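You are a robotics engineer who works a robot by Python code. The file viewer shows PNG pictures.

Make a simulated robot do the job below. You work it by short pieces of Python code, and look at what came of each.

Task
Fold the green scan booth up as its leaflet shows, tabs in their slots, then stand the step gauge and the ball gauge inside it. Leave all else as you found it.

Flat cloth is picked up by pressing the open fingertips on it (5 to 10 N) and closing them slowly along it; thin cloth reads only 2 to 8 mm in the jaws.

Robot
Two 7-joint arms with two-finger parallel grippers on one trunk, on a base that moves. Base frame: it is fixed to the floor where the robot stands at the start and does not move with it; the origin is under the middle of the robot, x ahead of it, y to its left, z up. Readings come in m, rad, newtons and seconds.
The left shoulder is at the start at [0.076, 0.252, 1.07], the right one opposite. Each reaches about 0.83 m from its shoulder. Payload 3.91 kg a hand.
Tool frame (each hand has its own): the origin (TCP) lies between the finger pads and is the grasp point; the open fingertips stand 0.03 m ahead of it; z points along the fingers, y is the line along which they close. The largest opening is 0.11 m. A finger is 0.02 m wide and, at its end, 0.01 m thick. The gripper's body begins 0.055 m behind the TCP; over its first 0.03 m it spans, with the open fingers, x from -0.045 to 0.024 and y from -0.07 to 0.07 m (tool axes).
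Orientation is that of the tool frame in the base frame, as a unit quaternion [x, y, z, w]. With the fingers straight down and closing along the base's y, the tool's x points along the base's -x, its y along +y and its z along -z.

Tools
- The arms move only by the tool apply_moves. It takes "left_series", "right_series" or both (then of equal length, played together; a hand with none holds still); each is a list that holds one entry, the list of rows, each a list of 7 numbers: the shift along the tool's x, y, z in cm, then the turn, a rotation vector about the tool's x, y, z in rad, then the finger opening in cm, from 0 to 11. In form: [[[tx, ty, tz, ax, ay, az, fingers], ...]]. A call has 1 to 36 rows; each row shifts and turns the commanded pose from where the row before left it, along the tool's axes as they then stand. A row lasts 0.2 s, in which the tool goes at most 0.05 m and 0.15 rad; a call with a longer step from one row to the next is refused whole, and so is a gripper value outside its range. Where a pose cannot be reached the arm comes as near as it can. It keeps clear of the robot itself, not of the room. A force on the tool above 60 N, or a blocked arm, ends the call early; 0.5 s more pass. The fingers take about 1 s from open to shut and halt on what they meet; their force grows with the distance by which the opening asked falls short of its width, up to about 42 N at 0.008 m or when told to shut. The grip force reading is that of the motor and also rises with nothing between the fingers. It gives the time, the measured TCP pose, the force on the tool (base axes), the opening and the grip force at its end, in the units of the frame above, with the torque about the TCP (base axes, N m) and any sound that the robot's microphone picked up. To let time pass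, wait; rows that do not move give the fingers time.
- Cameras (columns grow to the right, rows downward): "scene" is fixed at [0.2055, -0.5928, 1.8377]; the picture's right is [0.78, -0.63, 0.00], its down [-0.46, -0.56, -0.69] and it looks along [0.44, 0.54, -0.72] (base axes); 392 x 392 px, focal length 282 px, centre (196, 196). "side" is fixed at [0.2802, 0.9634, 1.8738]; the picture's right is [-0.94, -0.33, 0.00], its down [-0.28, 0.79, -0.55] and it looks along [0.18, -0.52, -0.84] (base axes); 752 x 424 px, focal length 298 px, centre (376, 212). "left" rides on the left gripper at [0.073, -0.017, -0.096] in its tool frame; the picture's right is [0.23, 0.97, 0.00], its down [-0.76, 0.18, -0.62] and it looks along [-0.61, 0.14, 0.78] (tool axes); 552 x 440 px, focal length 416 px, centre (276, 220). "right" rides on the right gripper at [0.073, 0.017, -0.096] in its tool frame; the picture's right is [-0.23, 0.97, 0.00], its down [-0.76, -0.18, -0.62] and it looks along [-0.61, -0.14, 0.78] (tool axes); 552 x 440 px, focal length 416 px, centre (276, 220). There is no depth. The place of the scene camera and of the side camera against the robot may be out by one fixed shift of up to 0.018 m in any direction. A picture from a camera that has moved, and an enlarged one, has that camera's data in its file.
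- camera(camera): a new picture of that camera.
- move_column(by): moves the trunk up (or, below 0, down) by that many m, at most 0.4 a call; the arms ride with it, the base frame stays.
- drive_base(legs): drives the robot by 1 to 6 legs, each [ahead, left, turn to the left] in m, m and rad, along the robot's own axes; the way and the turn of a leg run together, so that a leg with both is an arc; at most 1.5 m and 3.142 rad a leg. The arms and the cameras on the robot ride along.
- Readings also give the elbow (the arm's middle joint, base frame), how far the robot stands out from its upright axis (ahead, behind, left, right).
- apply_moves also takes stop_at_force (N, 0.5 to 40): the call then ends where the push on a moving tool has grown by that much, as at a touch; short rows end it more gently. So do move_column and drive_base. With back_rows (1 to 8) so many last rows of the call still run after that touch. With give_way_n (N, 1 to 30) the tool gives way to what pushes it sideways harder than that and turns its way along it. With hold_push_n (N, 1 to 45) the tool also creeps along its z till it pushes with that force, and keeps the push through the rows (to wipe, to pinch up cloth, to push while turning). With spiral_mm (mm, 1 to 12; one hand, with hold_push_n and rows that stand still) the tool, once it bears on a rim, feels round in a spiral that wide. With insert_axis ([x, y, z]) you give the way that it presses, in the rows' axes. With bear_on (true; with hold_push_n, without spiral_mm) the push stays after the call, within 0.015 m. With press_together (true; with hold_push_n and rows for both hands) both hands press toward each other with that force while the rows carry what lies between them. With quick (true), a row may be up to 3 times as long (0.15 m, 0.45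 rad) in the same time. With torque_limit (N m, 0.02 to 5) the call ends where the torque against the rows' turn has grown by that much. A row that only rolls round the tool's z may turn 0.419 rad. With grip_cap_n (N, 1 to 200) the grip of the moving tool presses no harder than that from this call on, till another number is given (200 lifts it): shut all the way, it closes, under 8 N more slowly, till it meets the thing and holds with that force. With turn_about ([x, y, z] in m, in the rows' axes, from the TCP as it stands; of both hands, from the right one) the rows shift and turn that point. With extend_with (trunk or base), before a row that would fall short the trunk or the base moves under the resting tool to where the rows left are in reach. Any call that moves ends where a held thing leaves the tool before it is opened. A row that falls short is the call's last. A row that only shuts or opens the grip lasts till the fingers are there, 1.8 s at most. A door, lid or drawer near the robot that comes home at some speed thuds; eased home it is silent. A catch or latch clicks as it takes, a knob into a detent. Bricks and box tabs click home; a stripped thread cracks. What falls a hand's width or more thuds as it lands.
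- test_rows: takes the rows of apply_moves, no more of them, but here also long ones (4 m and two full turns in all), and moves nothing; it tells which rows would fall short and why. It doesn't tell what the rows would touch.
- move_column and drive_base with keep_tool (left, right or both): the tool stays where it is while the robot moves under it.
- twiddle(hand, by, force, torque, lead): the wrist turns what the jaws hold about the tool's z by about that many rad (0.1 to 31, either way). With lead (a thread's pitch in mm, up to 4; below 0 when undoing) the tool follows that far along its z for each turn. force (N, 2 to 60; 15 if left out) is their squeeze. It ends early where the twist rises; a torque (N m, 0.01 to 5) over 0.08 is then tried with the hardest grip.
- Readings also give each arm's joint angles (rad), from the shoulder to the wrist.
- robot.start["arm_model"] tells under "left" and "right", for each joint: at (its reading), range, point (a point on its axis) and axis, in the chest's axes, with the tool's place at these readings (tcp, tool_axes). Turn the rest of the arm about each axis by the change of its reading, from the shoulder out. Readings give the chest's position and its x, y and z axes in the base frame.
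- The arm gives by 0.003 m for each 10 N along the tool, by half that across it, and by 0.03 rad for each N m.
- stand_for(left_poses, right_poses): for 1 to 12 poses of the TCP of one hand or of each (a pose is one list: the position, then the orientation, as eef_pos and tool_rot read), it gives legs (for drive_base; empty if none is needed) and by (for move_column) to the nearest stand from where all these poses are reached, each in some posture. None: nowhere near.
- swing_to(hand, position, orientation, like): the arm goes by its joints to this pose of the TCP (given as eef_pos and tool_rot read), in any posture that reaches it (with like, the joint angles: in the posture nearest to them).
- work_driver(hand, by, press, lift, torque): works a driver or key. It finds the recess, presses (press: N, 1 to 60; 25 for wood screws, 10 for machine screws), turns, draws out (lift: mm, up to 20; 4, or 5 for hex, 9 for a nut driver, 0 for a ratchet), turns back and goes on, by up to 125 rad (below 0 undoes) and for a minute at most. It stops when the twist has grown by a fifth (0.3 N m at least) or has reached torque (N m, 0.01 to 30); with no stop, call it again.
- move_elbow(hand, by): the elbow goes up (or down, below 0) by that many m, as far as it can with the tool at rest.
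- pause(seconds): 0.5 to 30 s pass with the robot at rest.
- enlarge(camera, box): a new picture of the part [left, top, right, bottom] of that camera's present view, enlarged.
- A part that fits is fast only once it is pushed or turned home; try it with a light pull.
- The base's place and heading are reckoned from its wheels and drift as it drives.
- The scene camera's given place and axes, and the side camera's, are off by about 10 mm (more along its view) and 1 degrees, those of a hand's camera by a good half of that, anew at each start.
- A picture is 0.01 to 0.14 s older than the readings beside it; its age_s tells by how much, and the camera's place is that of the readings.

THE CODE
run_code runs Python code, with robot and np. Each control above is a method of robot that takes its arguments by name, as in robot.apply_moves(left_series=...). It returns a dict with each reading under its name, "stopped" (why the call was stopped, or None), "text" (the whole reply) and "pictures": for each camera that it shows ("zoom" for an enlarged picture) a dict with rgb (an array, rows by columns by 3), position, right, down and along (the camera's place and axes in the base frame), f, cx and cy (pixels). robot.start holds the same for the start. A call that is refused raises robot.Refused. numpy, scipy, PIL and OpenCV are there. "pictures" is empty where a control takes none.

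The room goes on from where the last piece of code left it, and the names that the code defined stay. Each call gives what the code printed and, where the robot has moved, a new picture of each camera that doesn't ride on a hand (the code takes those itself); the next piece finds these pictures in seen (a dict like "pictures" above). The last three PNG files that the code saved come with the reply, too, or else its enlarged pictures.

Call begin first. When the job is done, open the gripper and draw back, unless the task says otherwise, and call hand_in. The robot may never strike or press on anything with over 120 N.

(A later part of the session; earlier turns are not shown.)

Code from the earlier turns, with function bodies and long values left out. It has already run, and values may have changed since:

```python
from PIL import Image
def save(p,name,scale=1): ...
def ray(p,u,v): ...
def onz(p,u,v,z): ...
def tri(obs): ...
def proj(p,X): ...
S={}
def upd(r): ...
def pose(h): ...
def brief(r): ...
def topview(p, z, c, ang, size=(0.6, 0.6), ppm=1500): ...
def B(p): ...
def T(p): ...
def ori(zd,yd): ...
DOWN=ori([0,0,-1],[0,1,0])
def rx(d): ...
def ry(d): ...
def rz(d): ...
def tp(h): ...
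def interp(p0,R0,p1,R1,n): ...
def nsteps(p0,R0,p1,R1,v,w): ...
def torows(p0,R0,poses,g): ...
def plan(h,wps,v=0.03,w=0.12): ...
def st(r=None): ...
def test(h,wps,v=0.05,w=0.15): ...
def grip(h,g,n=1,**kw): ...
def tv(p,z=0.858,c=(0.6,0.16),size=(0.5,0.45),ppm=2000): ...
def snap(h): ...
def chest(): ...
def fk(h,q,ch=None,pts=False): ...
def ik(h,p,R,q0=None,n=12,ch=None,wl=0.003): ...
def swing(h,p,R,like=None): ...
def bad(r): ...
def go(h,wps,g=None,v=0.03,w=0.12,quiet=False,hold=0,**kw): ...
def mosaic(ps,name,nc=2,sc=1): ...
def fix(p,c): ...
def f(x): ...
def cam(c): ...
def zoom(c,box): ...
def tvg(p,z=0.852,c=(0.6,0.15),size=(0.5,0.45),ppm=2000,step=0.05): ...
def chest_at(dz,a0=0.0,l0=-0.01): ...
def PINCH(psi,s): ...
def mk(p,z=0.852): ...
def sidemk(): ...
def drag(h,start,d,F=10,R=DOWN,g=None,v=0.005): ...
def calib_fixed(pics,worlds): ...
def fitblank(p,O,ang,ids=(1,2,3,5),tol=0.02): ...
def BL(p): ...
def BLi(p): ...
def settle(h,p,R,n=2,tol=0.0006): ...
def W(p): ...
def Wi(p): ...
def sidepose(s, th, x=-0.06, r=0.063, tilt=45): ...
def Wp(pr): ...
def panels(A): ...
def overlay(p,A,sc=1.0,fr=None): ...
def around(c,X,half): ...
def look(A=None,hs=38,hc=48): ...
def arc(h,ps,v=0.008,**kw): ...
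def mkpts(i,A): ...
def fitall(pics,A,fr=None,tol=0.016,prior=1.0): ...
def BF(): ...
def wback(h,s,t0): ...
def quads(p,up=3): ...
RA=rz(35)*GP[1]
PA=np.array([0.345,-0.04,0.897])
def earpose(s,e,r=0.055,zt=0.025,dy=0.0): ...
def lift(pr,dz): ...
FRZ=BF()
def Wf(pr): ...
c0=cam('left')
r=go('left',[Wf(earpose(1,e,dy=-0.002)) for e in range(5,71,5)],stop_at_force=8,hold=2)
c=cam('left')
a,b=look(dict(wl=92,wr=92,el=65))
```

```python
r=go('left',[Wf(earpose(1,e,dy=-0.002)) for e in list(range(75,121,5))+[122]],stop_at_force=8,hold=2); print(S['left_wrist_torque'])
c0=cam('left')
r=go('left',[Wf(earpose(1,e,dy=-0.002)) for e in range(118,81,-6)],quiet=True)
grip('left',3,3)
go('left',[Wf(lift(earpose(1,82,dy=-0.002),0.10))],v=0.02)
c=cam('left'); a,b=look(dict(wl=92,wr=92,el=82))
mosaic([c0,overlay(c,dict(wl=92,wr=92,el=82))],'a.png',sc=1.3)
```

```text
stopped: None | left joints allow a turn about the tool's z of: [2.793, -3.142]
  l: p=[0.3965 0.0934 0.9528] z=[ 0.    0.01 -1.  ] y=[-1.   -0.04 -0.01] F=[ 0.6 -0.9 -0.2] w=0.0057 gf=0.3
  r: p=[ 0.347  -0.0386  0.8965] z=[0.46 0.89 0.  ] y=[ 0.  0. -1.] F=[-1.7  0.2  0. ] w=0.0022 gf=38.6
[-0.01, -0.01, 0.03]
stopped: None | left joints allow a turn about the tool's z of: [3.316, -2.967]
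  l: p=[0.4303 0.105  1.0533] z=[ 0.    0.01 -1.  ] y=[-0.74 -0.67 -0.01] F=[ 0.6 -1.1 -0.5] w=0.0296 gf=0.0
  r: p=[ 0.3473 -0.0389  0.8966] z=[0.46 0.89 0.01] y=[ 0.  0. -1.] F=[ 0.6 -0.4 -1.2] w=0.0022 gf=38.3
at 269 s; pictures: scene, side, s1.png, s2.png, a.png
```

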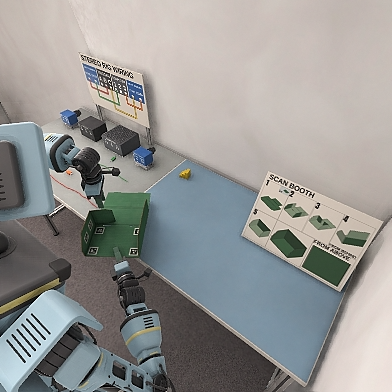

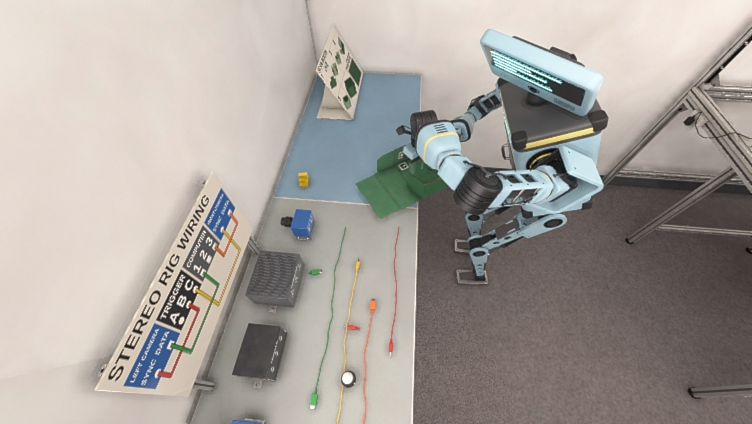

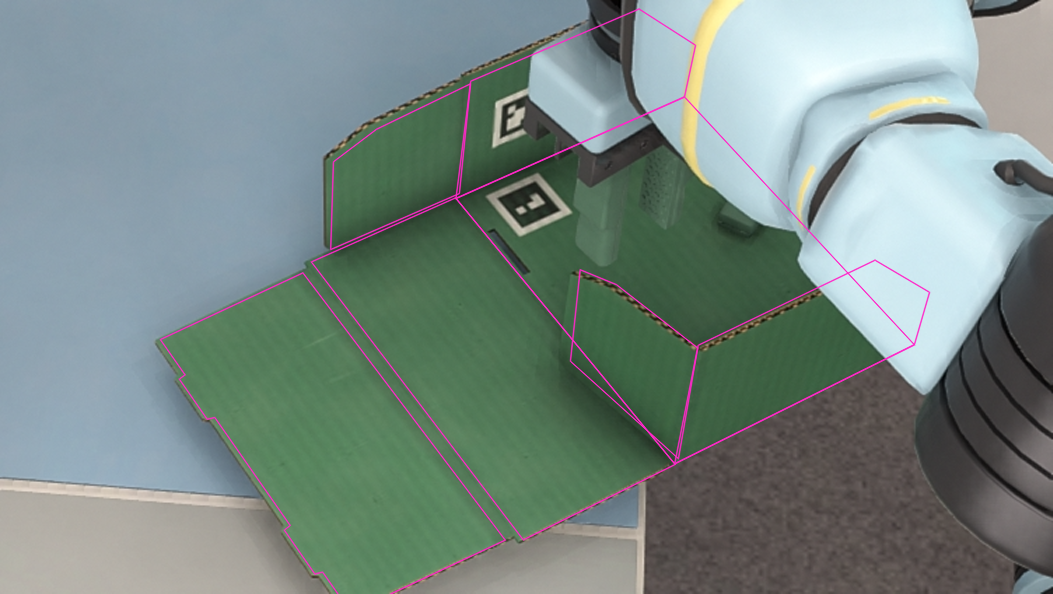

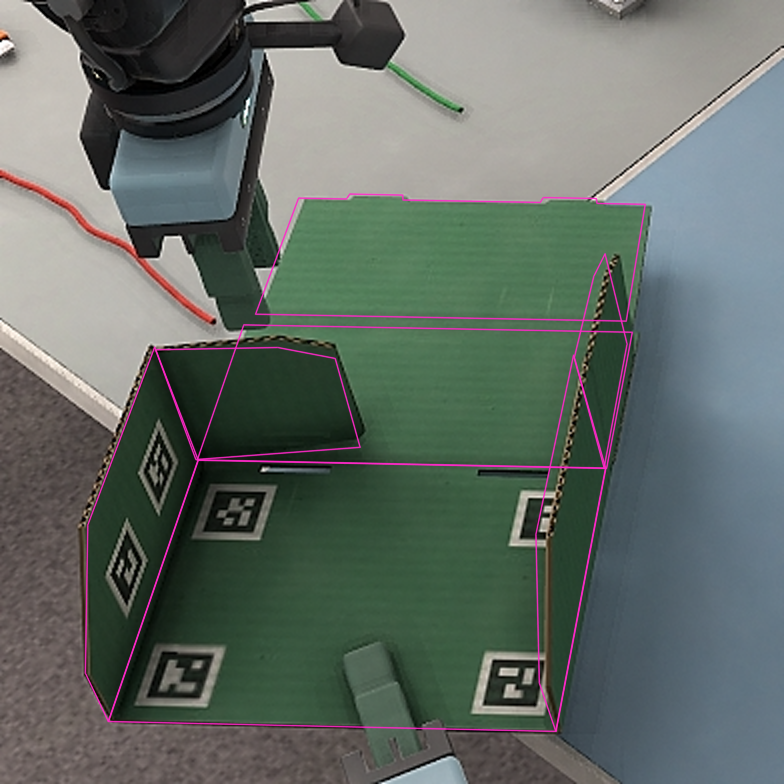

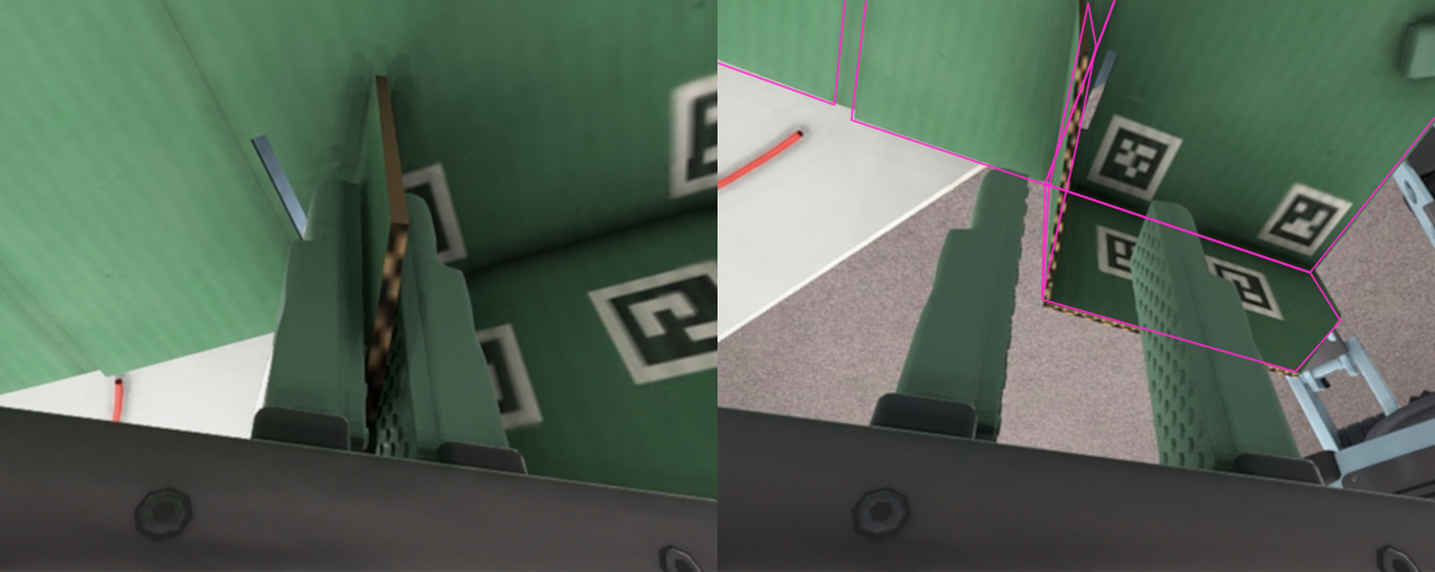

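```python
r=go('left',[Wf(earpose(1,79,dy=-0.002))],v=0.01,stop_at_force=4,quiet=True)
grip('left',0.6,4)
r=go('left',[Wf(earpose(1,e,dy=-0.002)) for e in list(range(85,131,5))+[133]],stop_at_force=8,hold=2)
r=go('left',[Wf(earpose(1,e,dy=-0.002)) for e in range(129,86,-6)],quiet=True)
grip('left',3,3)
go('left',[Wf(lift(earpose(1,87,dy=-0.002),0.10))],v=0.02,quiet=True)
c0=cam('left')
go('left',[Wf(lift(earpose(-1,0),0.10))]); settle('left',*Wf(lift(earpose(-1,0),0.10)))
A=dict(wl=92,wr=92,el=87)
c=cam('left'); a,b=look(A)
mosaic([overlay(c0,A),overlay(c,A)],'a.png',sc=1.3)
```

```text
stopped: None | left joints allow a turn about the tool's z of: [2.618, -3.316]
  l: p=[0.3841 0.0934 0.9534] z=[ 0.01  0.01 -1.  ] y=[-0.99  0.15 -0.01] F=[1.3 0.4 1. ] w=0.0066 gf=0.5
  r: p=[ 0.3471 -0.0388  0.8966] z=[0.45 0.89 0.  ] y=[-0.  0. -1.] F=[-0.9  1.  -1.4] w=0.0022 gf=38.4
stopped: None | left joints allow a turn about the tool's z of: [1.222, -4.712]
  l: p=[0.5588 0.0035 1.0527] z=[ 0.    0.01 -1.  ] y=[-0.57  0.82  0.01] F=[-0.  -0.5 -0.3] w=0.0304 gf=0.0
  r: p=[ 0.3473 -0.0389  0.8967] z=[0.46 0.89 0.01] y=[ 0.  0. -1.] F=[-0.1  0.6 -0.1] w=0.0022 gf=38.8
at 288 s; pictures: scene, side, s1.png, s2.png, a.png
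```

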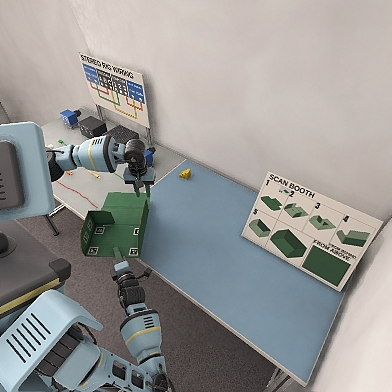

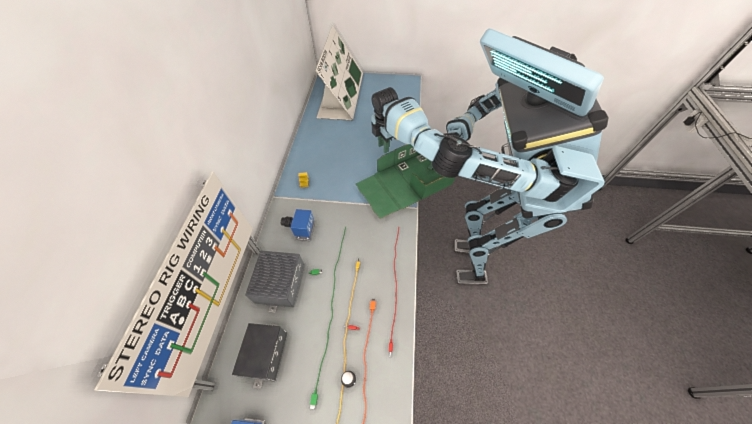

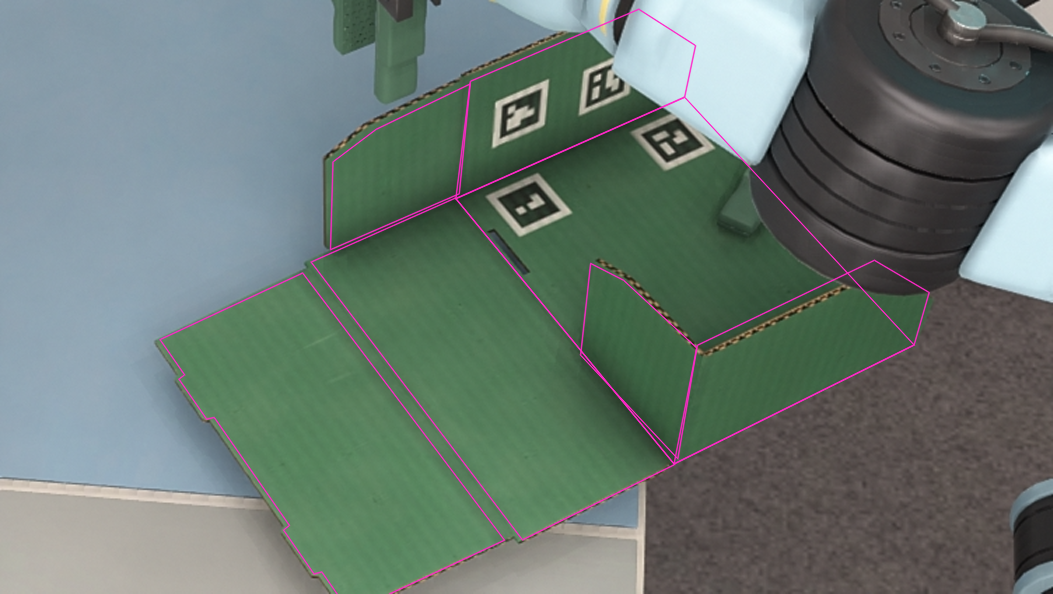

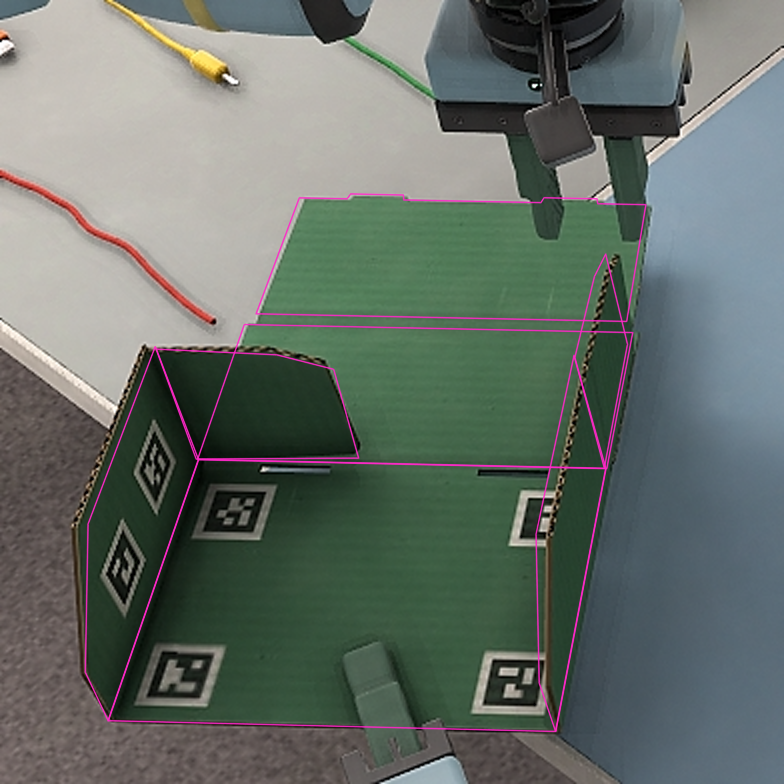

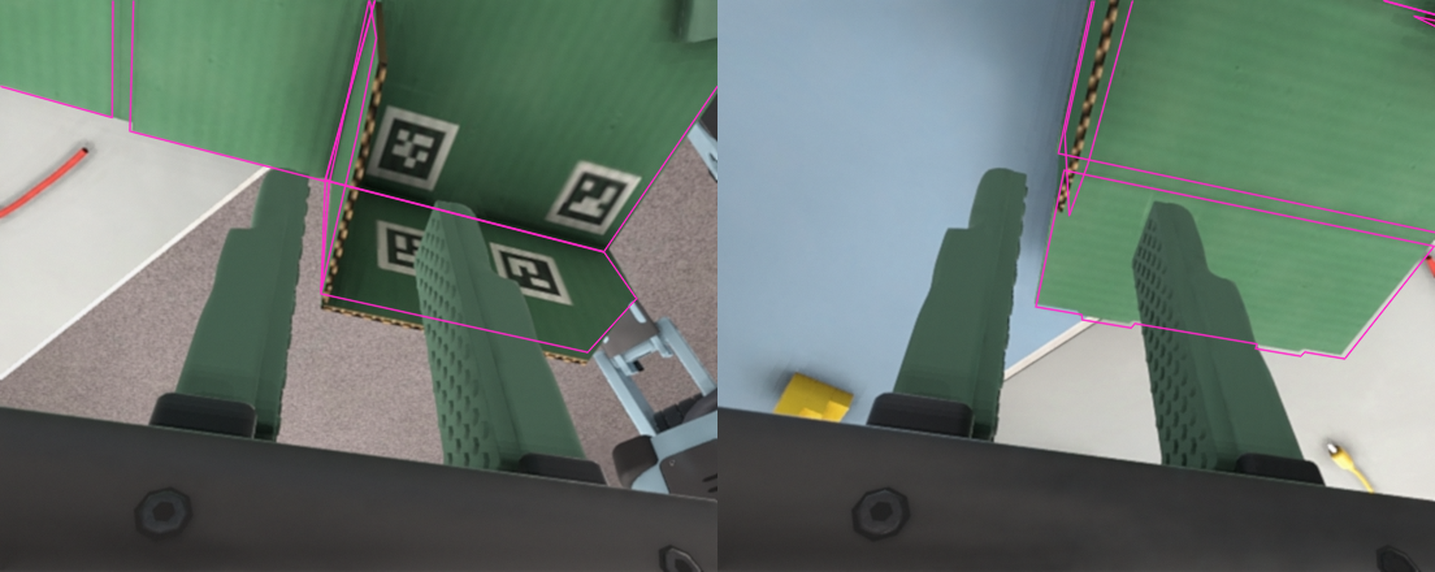

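```python
dy=-0.001
r=go('left',[Wf(earpose(-1,0,dy=dy))],v=0.01,stop_at_force=4,quiet=True); settle('left',*Wf(earpose(-1,0,dy=dy)))
grip('left',0.6,4)
r=go('left',[Wf(earpose(-1,e,dy=dy)) for e in list(range(5,131,5))+[131]],stop_at_force=8,hold=2)
c0=cam('left')
if not bad(r):
    r=go('left',[Wf(earpose(-1,e,dy=dy)) for e in range(128,85,-6)],quiet=True)
    grip('left',3,3)
    go('left',[Wf(lift(earpose(-1,86,dy=dy),0.10))],v=0.02,quiet=True)
A=dict(wl=90,wr=90,el=88,er=88)
c=cam('left'); a,b=look(A)
mosaic([c0,overlay(c,A)],'a.png',sc=1.3)
```

```text
stopped: None | left joints allow a turn about the tool's z of: [4.014, -2.269]
  l: p=[ 0.4604 -0.0142  0.9519] z=[-0.  0. -1.] y=[-0.25 -0.97 -0.  ] F=[1.7 1.9 0.2] w=0.0056 gf=1.1
  r: p=[ 0.3472 -0.0391  0.8964] z=[0.46 0.89 0.01] y=[ 0.    0.01 -1.  ] F=[-0.4 -1.7 -0.9] w=0.0022 gf=38.7
at 306 s; pictures: scene, side, s1.png, s2.png, a.png
```

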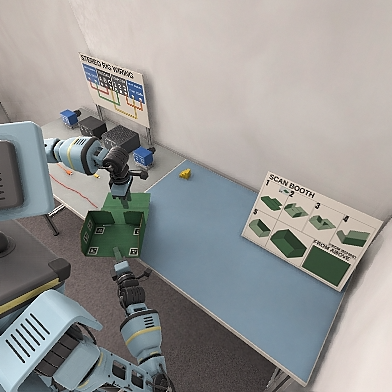

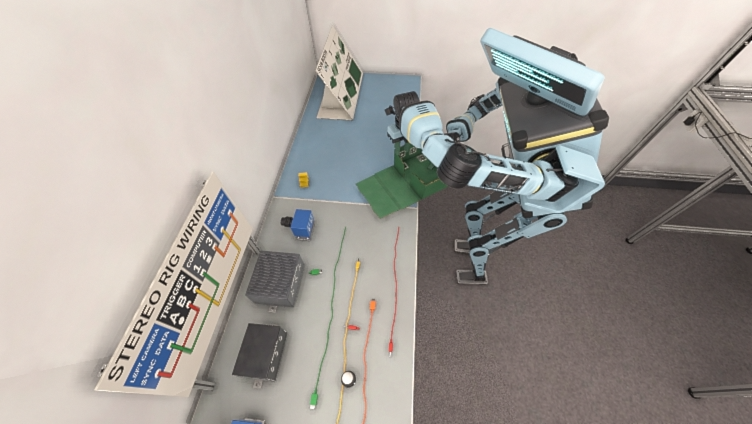

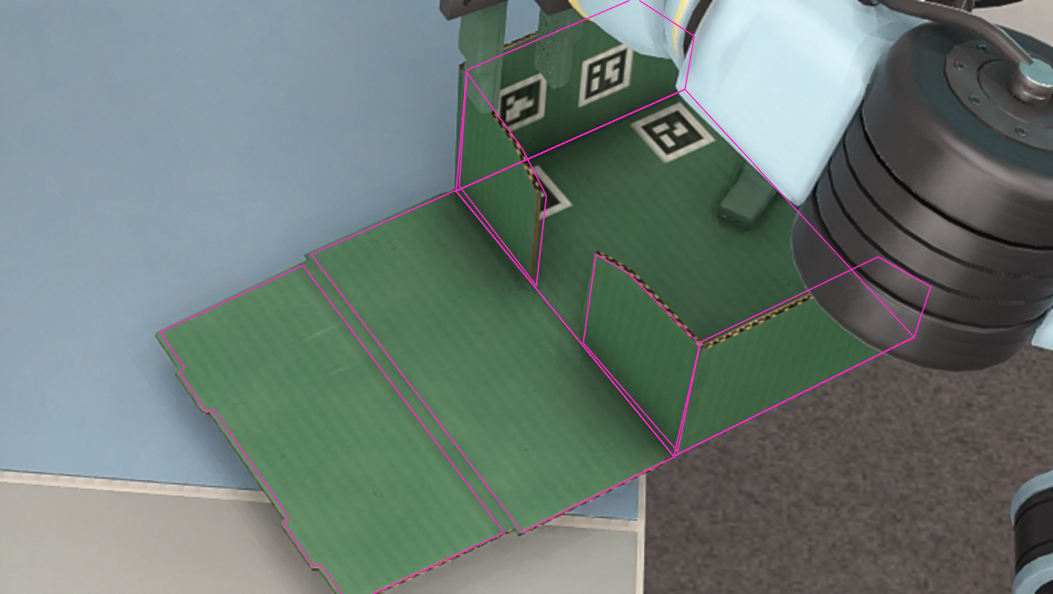

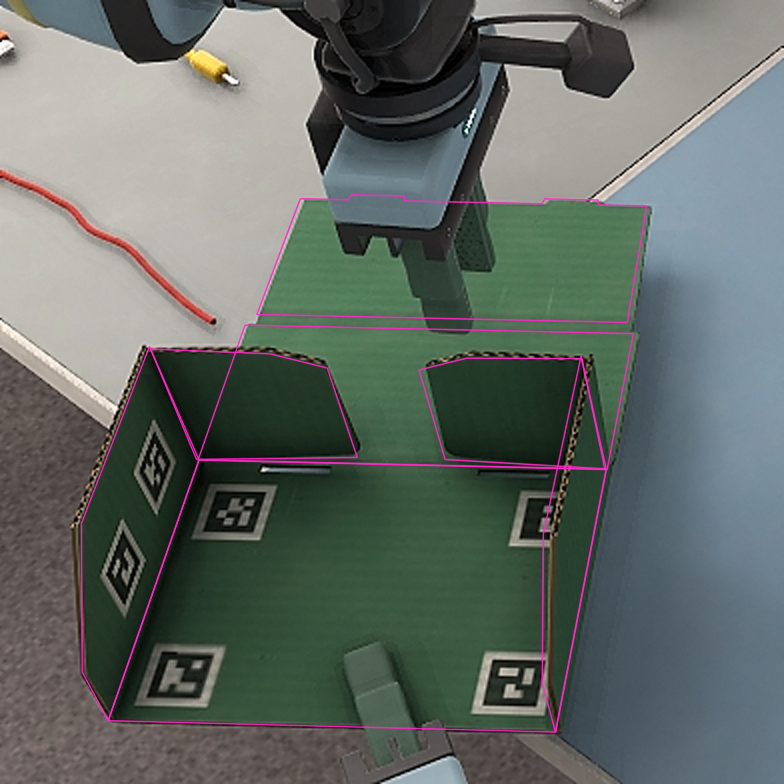

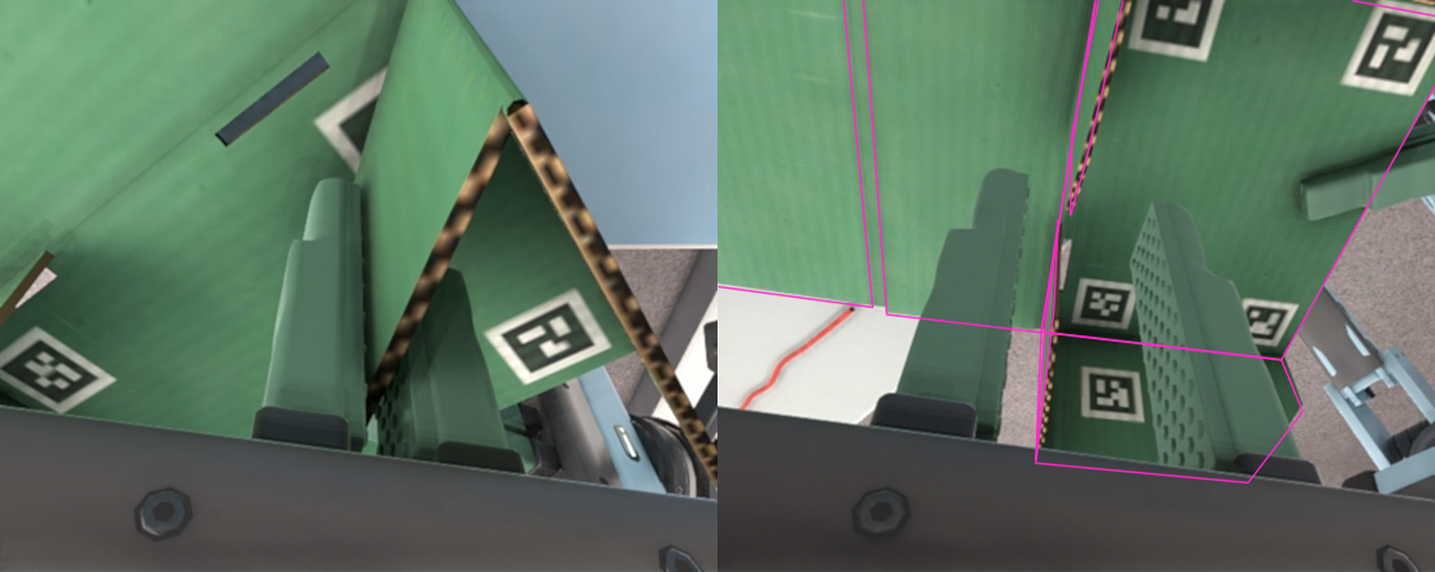

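```python
p,R=tp('left'); go('left',[([0.45,0.25,1.09],rz(125)*DOWN)],g=0,quiet=True)
go('right',[(PA+[0,0,0.03],RA)],v=0.008,quiet=True); settle('right',PA+[0,0,0.03],RA)
FRZ=BF()
RB=ori([0,-np.cos(np.radians(30)),-0.5],[-1,0,0])
def backpose(be,rho=0.07,d=0.018,y=0.103):
    b=np.radians(be);return np.array([rho*np.cos(b)+d*np.sin(b),y,rho*np.sin(b)-d*np.cos(b)]),RB
b0=backpose(-4,y=0.155)
test('left',[Wf((b0[0]+[0,0.03,0.12],RB)),Wf(b0)]+[Wf(backpose(x)) for x in(-4,45,90)])
go('left',[Wf((b0[0]+[0,0.03,0.12],RB))],quiet=True)
go('left',[Wf(b0)],v=0.015,stop_at_force=4)
go('left',[Wf(backpose(-4))],v=0.008,stop_at_force=4); print(S['left_joint angles'])
c=cam('left'); a,b=look(); save(c,'a.png')
```

```text
every row is in reach
stopped: None | left joints allow a turn about the tool's z of: [2.443, -5.585]
  l: p=[0.4189 0.2277 0.907 ] z=[ 0.49 -0.71 -0.5 ] y=[-0.82 -0.57  0.  ] F=[-0.7  0.2  0.1] w=0.0002 gf=32.4
  r: p=[ 0.3446 -0.0394  0.9288] z=[ 0.46  0.89 -0.  ] y=[-0.  0. -1.] F=[-0.4 -0.1 -1.5] w=0.0022 gf=38.8
stopped: None | left joints allow a turn about the tool's z of: [4.014, -3.142]
  l: p=[0.451  0.185  0.9066] z=[ 0.49 -0.71 -0.5 ] y=[-0.82 -0.57  0.  ] F=[-0.4 -0.4 -1. ] w=0.0002 gf=32.5
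  r: p=[ 0.3446 -0.0394  0.9287] z=[ 0.46  0.89 -0.  ] y=[-0.  0. -1.] F=[ 0.3 -0.3 -1. ] w=0.0022 gf=38.3
[1.932, 1.169, -1.969, 2.07, -1.792, 0.134, -0.045]
at 322 s; pictures: scene, side, s1.png, s2.png, a.png
```

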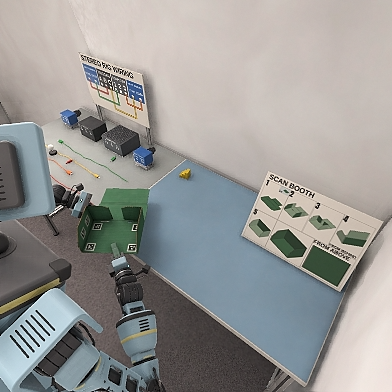

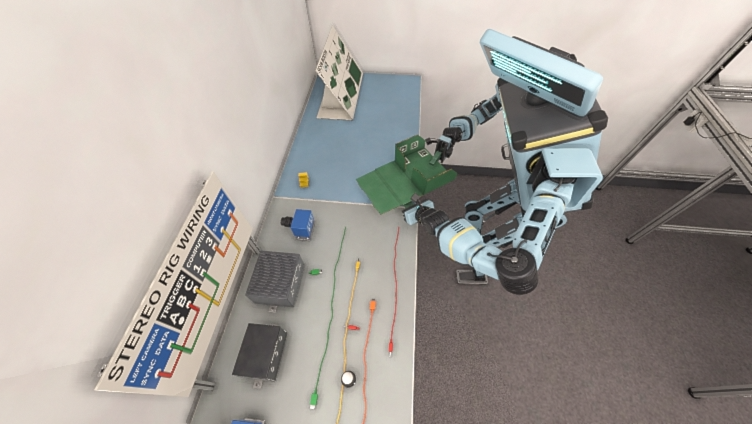

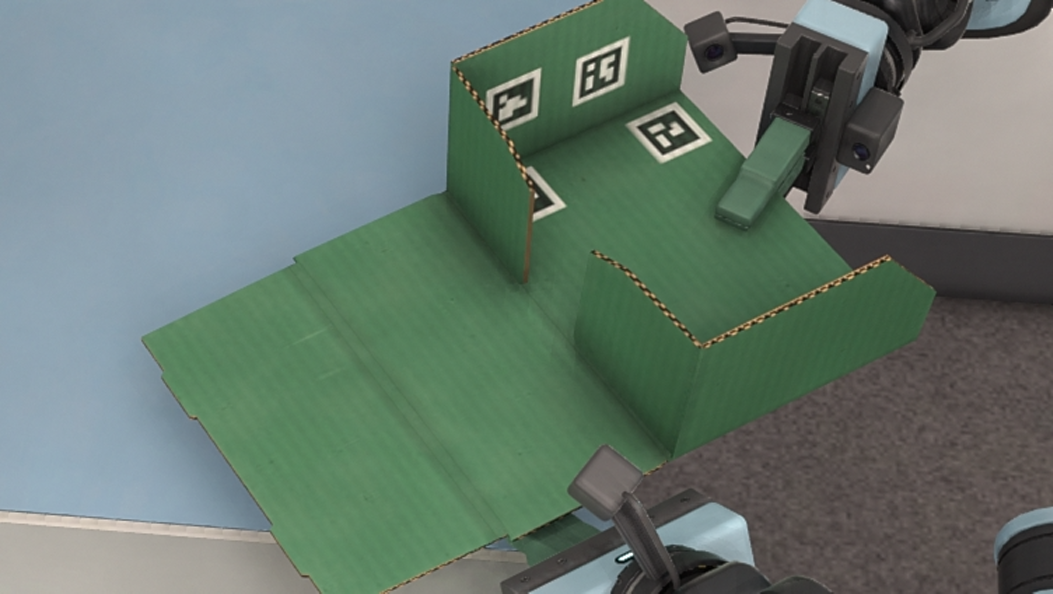

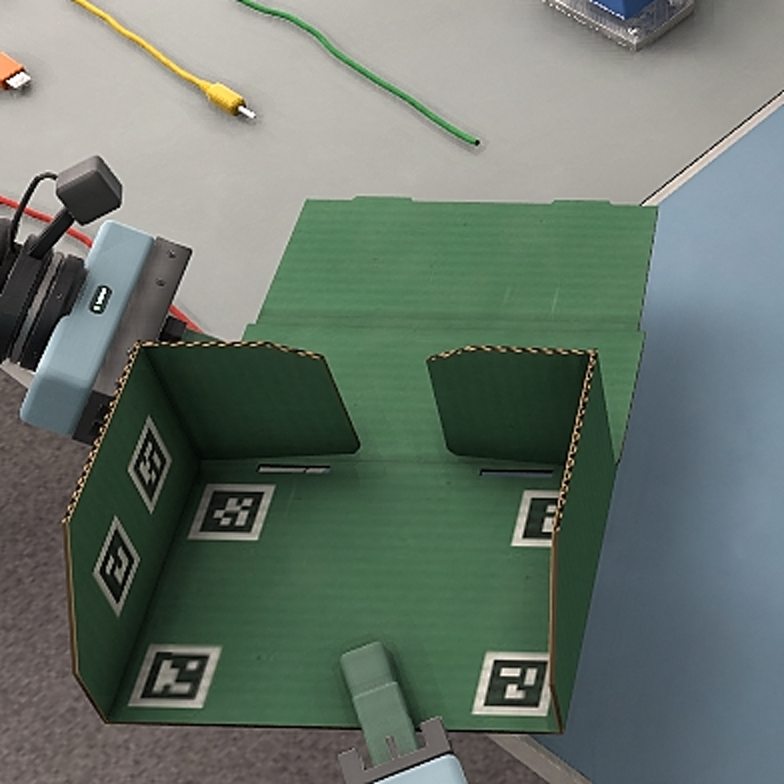

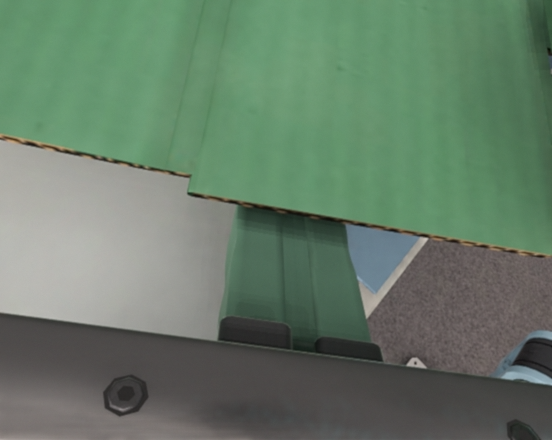

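```python
r=go('left',[Wf(backpose(x)) for x in range(0,61,4)],stop_at_force=9,hold=3); print(S['right_wrist_torque'],S['left_joint angles'])
A=dict(wl=90,wr=90,el=88,er=88,b=60)
c=cam('left'); a,b=look(A); save(c,'a.png')
```

```text
stopped: None | left joints allow a turn about the tool's z of: [4.189, -2.967]
  l: p=[0.435 0.176 0.981] z=[ 0.49 -0.72 -0.5 ] y=[-0.83 -0.56 -0.  ] F=[ 0.1  1.6 -2.5] w=0.0002 gf=32.9
  r: p=[ 0.3436 -0.04    0.9281] z=[0.46 0.89 0.02] y=[ 0.    0.02 -1.  ] F=[-0.4 -1.1  1.8] w=0.0022 gf=39.7
[0.64, -0.01, -0.04] [2.073, 1.246, -1.901, 2.218, -1.775, 0.293, 0.056]
at 326 s; pictures: scene, side, s1.png, s2.png, a.png
```

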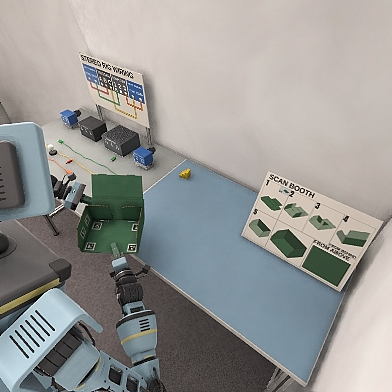

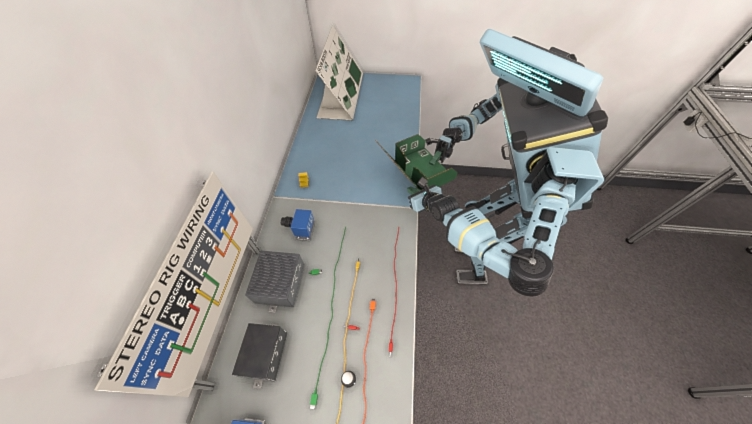

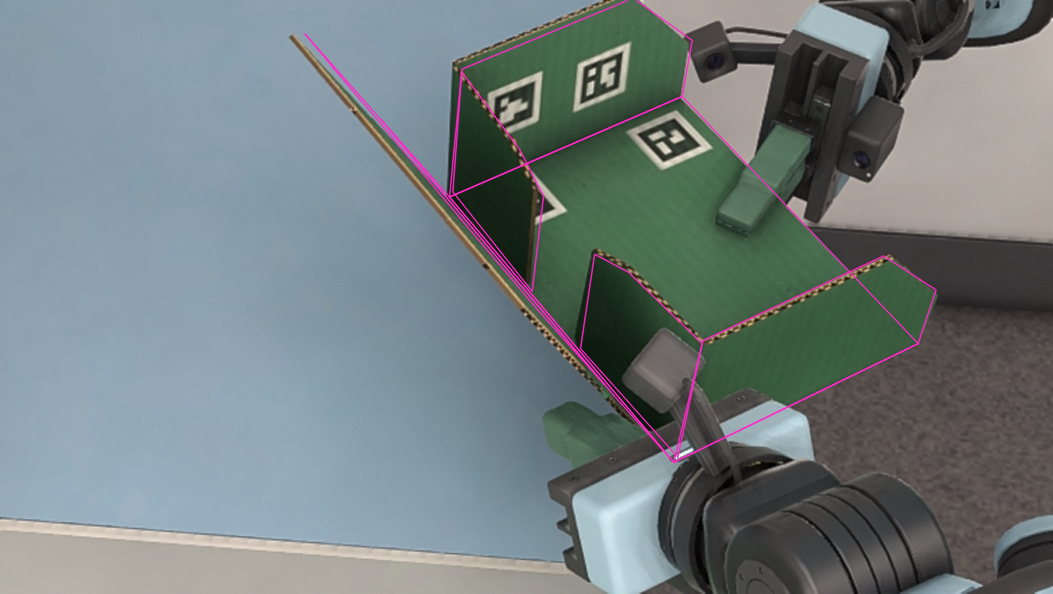

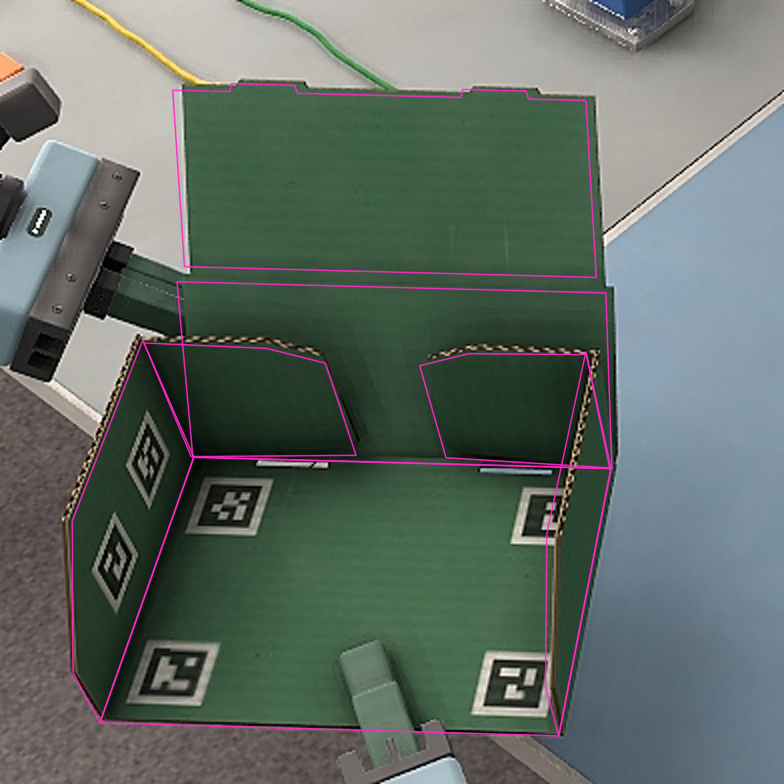

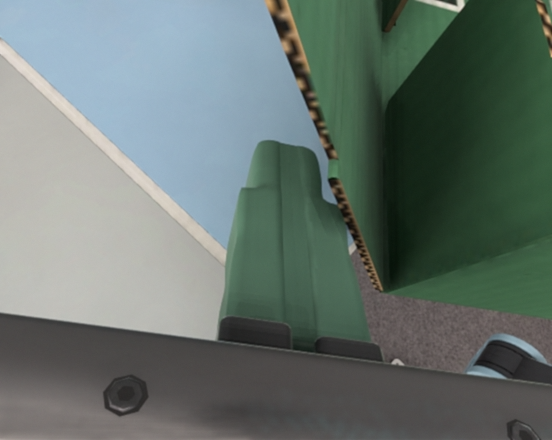

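```python
r=go('left',[Wf(backpose(x,y=0.100)) for x in list(range(63,91,3))+[92,94]],stop_at_force=5,hold=3); print(S['right_wrist_torque'],Wi(tp('left')[0]))
A=dict(wl=90,wr=90,el=90,er=90,b=90)
c=cam('left'); a,b=look(A); save(c,'a.png')
```

```text
stopped: None | left joints allow a turn about the tool's z of: [4.189, -2.793]
  l: p=[0.4052 0.1536 1.0021] z=[ 0.5  -0.71 -0.51] y=[-0.82 -0.57 -0.01] F=[ 1.4 -0.  -1.8] w=0.0002 gf=32.6
  r: p=[ 0.3432 -0.0397  0.9279] z=[0.45 0.89 0.  ] y=[ 0.  0. -1.] F=[-1.8 -0.8  0.7] w=0.0022 gf=38.4
[0.28, -0.09, 0.31] [0.0165 0.1002 0.0721]
at 329 s; pictures: scene, side, s1.png, s2.png, a.png
```

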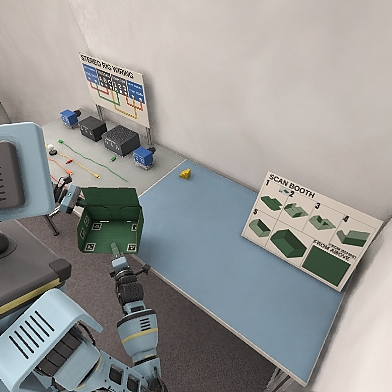

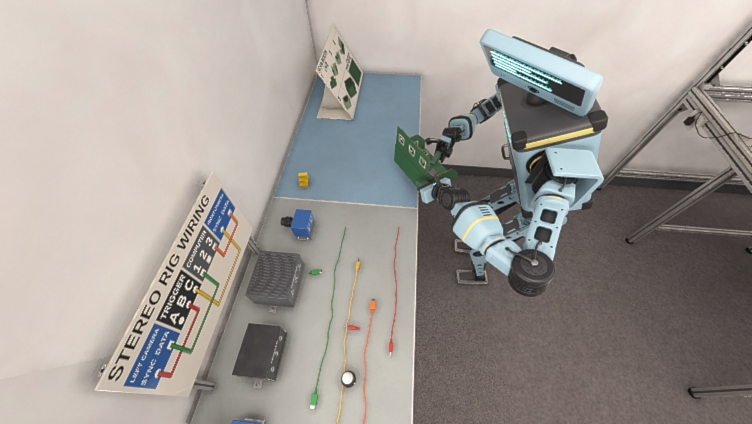

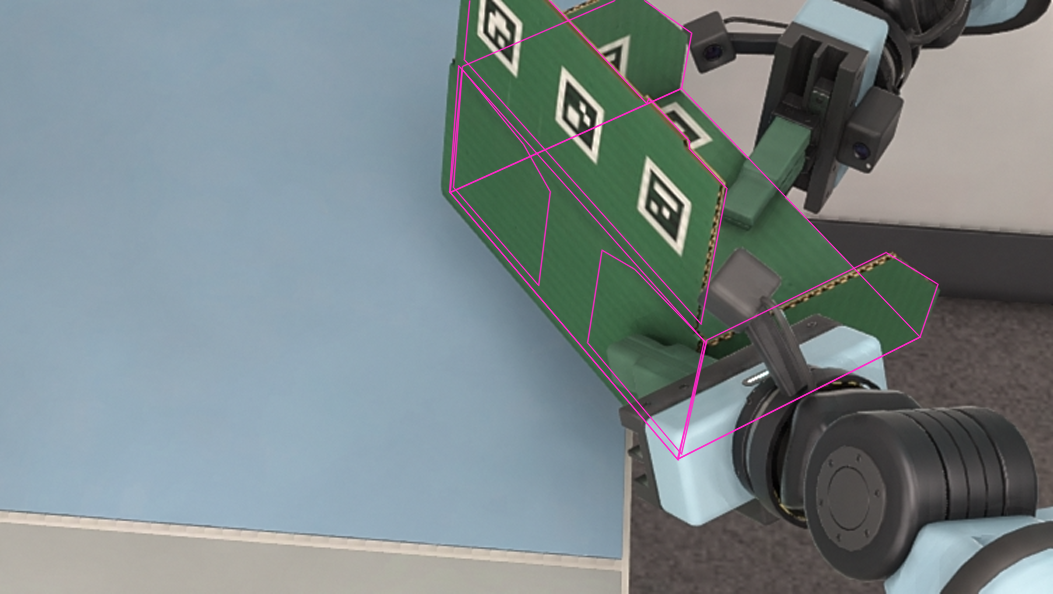

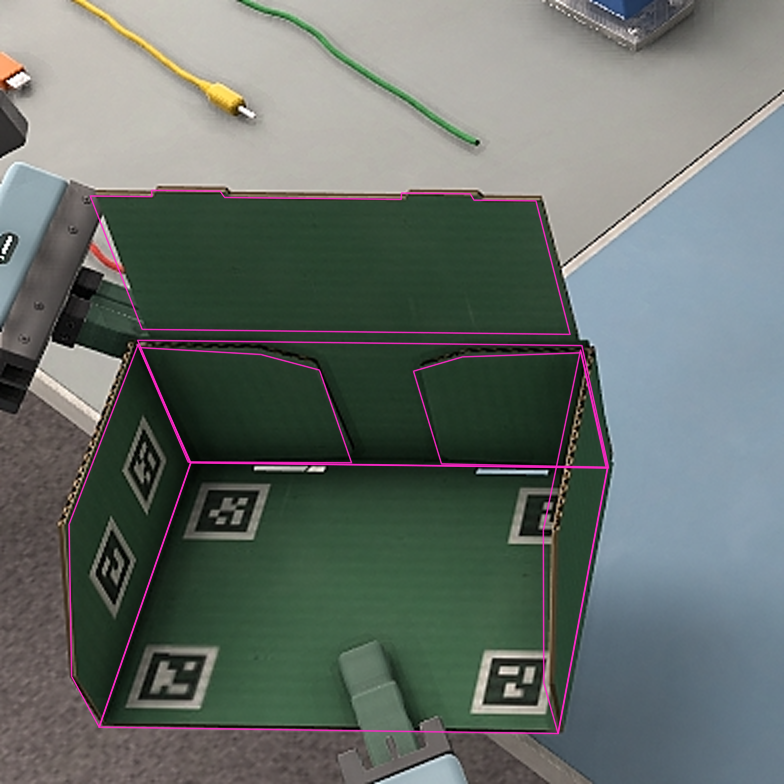

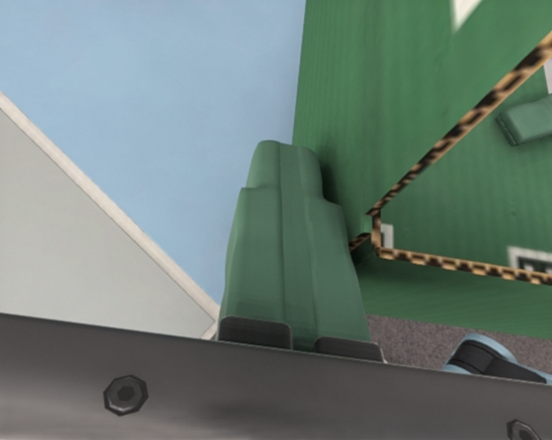

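```python
r=go('left',[Wf(backpose(x,y=0.100)) for x in range(88,47,-5)]+[Wf(backpose(48,y=0.16))],quiet=True)
p,R=tp('left'); go('left',[(p+[-0.01,0.04,0.12],R)],quiet=True)
PD=np.array([0.370,-0.05,0.8515])
go('right',[(PD+[0,0,0.012],RA)],v=0.01,quiet=True); settle('right',PD+[0,0,0.012],RA)
go('right',[(PD,RA)],v=0.003,stop_at_force=4,hold=2); settle('right',PD,RA); st()
A=dict(wl=90,wr=90,el=88,er=88,b=60)
c=cam('left'); a,b=look(A); Image.fromarray(overlay(c,A,1.4)).save('a.png'); print(BF()[0])
```

```text
stopped: stopped in row 2 (right hand): the force on the tool passed its limit at 71 N (the readings are from after the stop); the commanded pose is now the measured one | right joints allow a turn about the tool's z of: [2.094, -4.887] / stops so far: 1, the hardest at 71 N / stopped in row 2 (right hand): the force on the tool passed its limit at 71 N (the readings are from after the stop); the commanded pose is now the measured one
  l: p=[0.4018 0.2666 1.0881] z=[ 0.49 -0.72 -0.5 ] y=[-0.82 -0.57  0.01] F=[-0.7 -1.   0.2] w=0.0002 gf=32.4
  r: p=[ 0.3607 -0.0441  0.8607] z=[ 0.47  0.88 -0.01] y=[-0.04  0.01 -1.  ] F=[-20.8   5.3  -7.2] w=0.0023 gf=38.9
stopped: stopped in row 1 (right hand): the force on the tool changed by as much as was asked; the commanded pose now lies on the row's line, as far along as the tool got | right joints allow a turn about the tool's z of: [2.094, -4.887] / stops so far: 1, the hardest at 71 N / stopped in row 1 (right hand): the force on the tool changed by as much as was asked; the commanded pose now lies on the row's line, as far along as the tool got
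  l: p=[0.4015 0.2657 1.0881] z=[ 0.49 -0.72 -0.5 ] y=[-0.82 -0.57  0.01] F=[-0.6  0.1  0.8] w=0.0002 gf=32.3
  r: p=[ 0.3611 -0.0469  0.8587] z=[ 0.47  0.88 -0.01] y=[-0.04  0.01 -1.  ] F=[-0.1 -0.4 -0.6] w=0.0021 gf=38.6
  l: p=[0.3972 0.2652 1.0897] z=[ 0.49 -0.72 -0.5 ] y=[-0.82 -0.57  0.01] F=[-0.3 -0.1  0.4] w=0.0002 gf=31.8
  r: p=[ 0.3591 -0.0504  0.8533] z=[ 0.45  0.89 -0.02] y=[-0.05  0.01 -1.  ] F=[-39.6  -8.9  16.2] w=0.0029 gf=42.1
[0.4654 0.052  0.8496]
at 339 s; hardest force stop 71 N; pictures: scene, side, s1.png, s2.png, a.png
```

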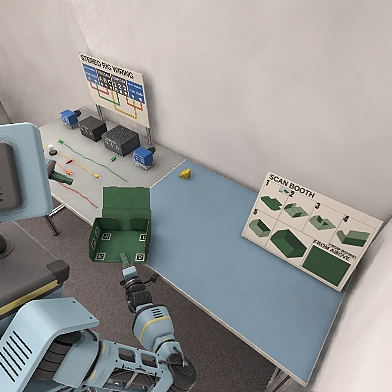

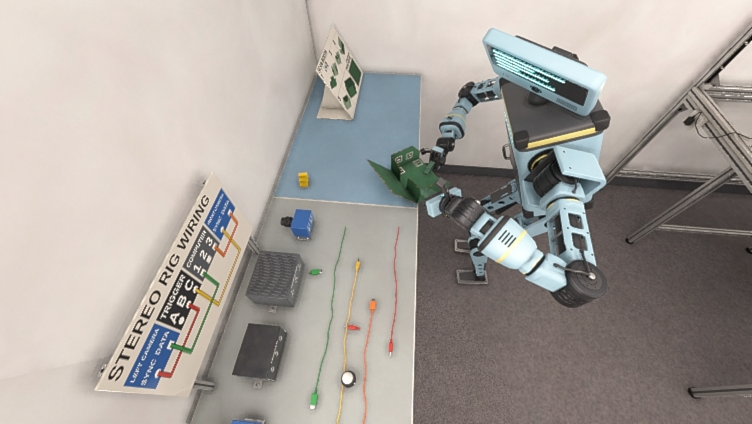

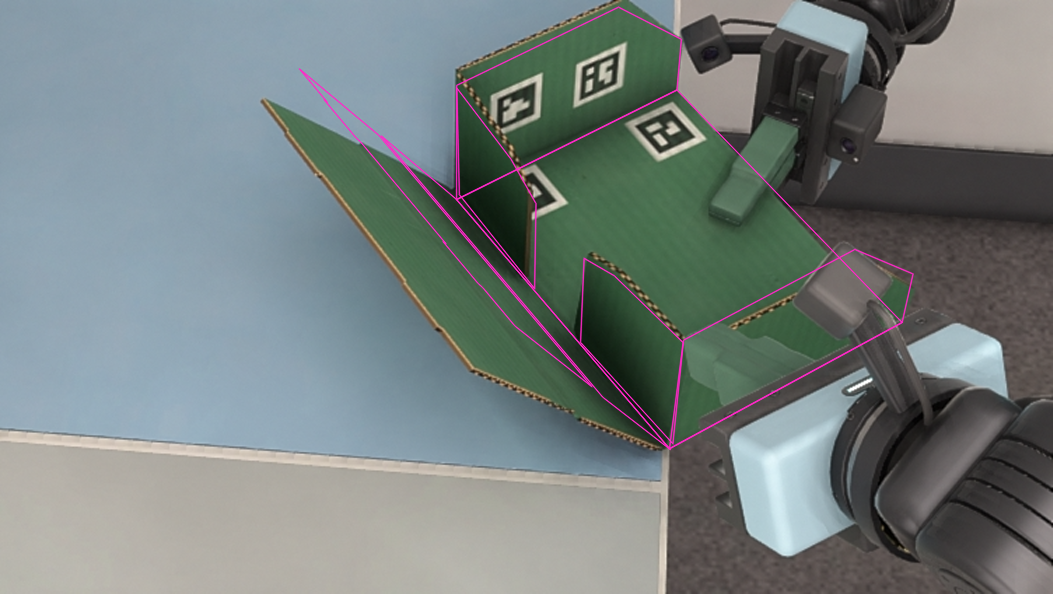

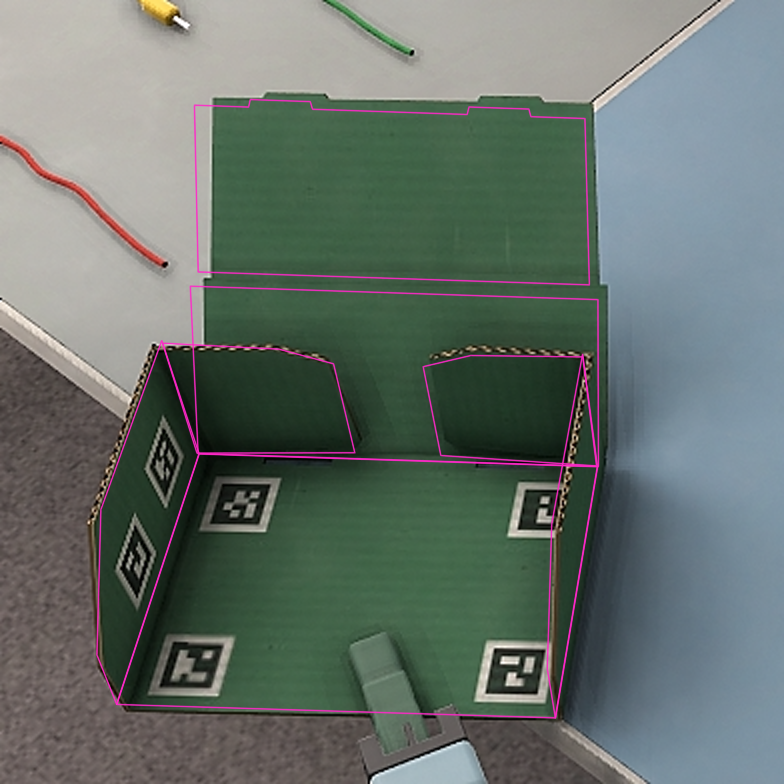

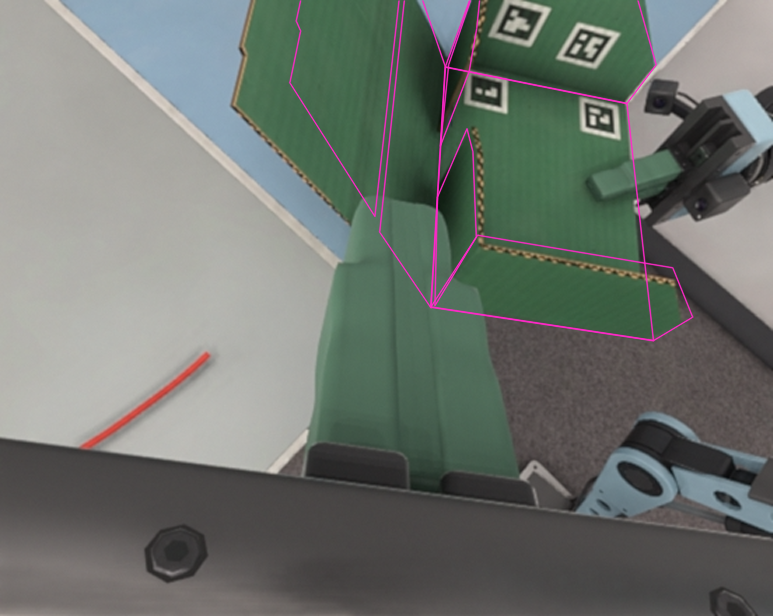

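```python
p,R=tp('right')
go('right',[(p+[-0.022,0,0.008],RA)],v=0.01)
def settle(h,p,R,n=2,tol=0.0006):
    for i in range(n):
        p0,R0=tp(h)
        if np.linalg.norm(p0-p)<tol and (R0.inv()*R).magnitude()<0.006: break
        r=go(h,[(np.array(p),R)],quiet=True,hold=1,stop_at_force=5)
        if bad(r): break
p,R=tp('right'); print('camera at',p+R.apply([0.073,0.017,-0.096]))
A=dict(wl=90,wr=90,el=88,er=88,b=55)
c=cam('left'); a,b=look(A); Image.fromarray(overlay(c,A,1.4)).save('a.png'); fr,wl,wr=fitall([a,b,c],A)
```

```text
stopped: None | right joints allow a turn about the tool's z of: [1.92, -4.712] / stops so far: 1, the hardest at 71 N
  l: p=[0.4029 0.2674 1.089 ] z=[ 0.49 -0.72 -0.5 ] y=[-0.82 -0.57  0.01] F=[ 0.3  0.7 -0.2] w=0.0002 gf=32.1
  r: p=[ 0.3513 -0.0488  0.8564] z=[0.42 0.91 0.02] y=[ 0.06 -0.   -1.  ] F=[-1.8  0.7 -1.2] w=0.0019 gf=39.2
camera at [ 0.3784 -0.1666  0.8414]
ids [5, 4, 5, 5, 4] dpos [ 0.0016 -0.0013 -0.0002] drot [ 0.7 -0.1  0. ] wl,wr [90.  90.4] rms 1.4
at 340 s; pictures: scene, side, s1.png, s2.png, a.png
```

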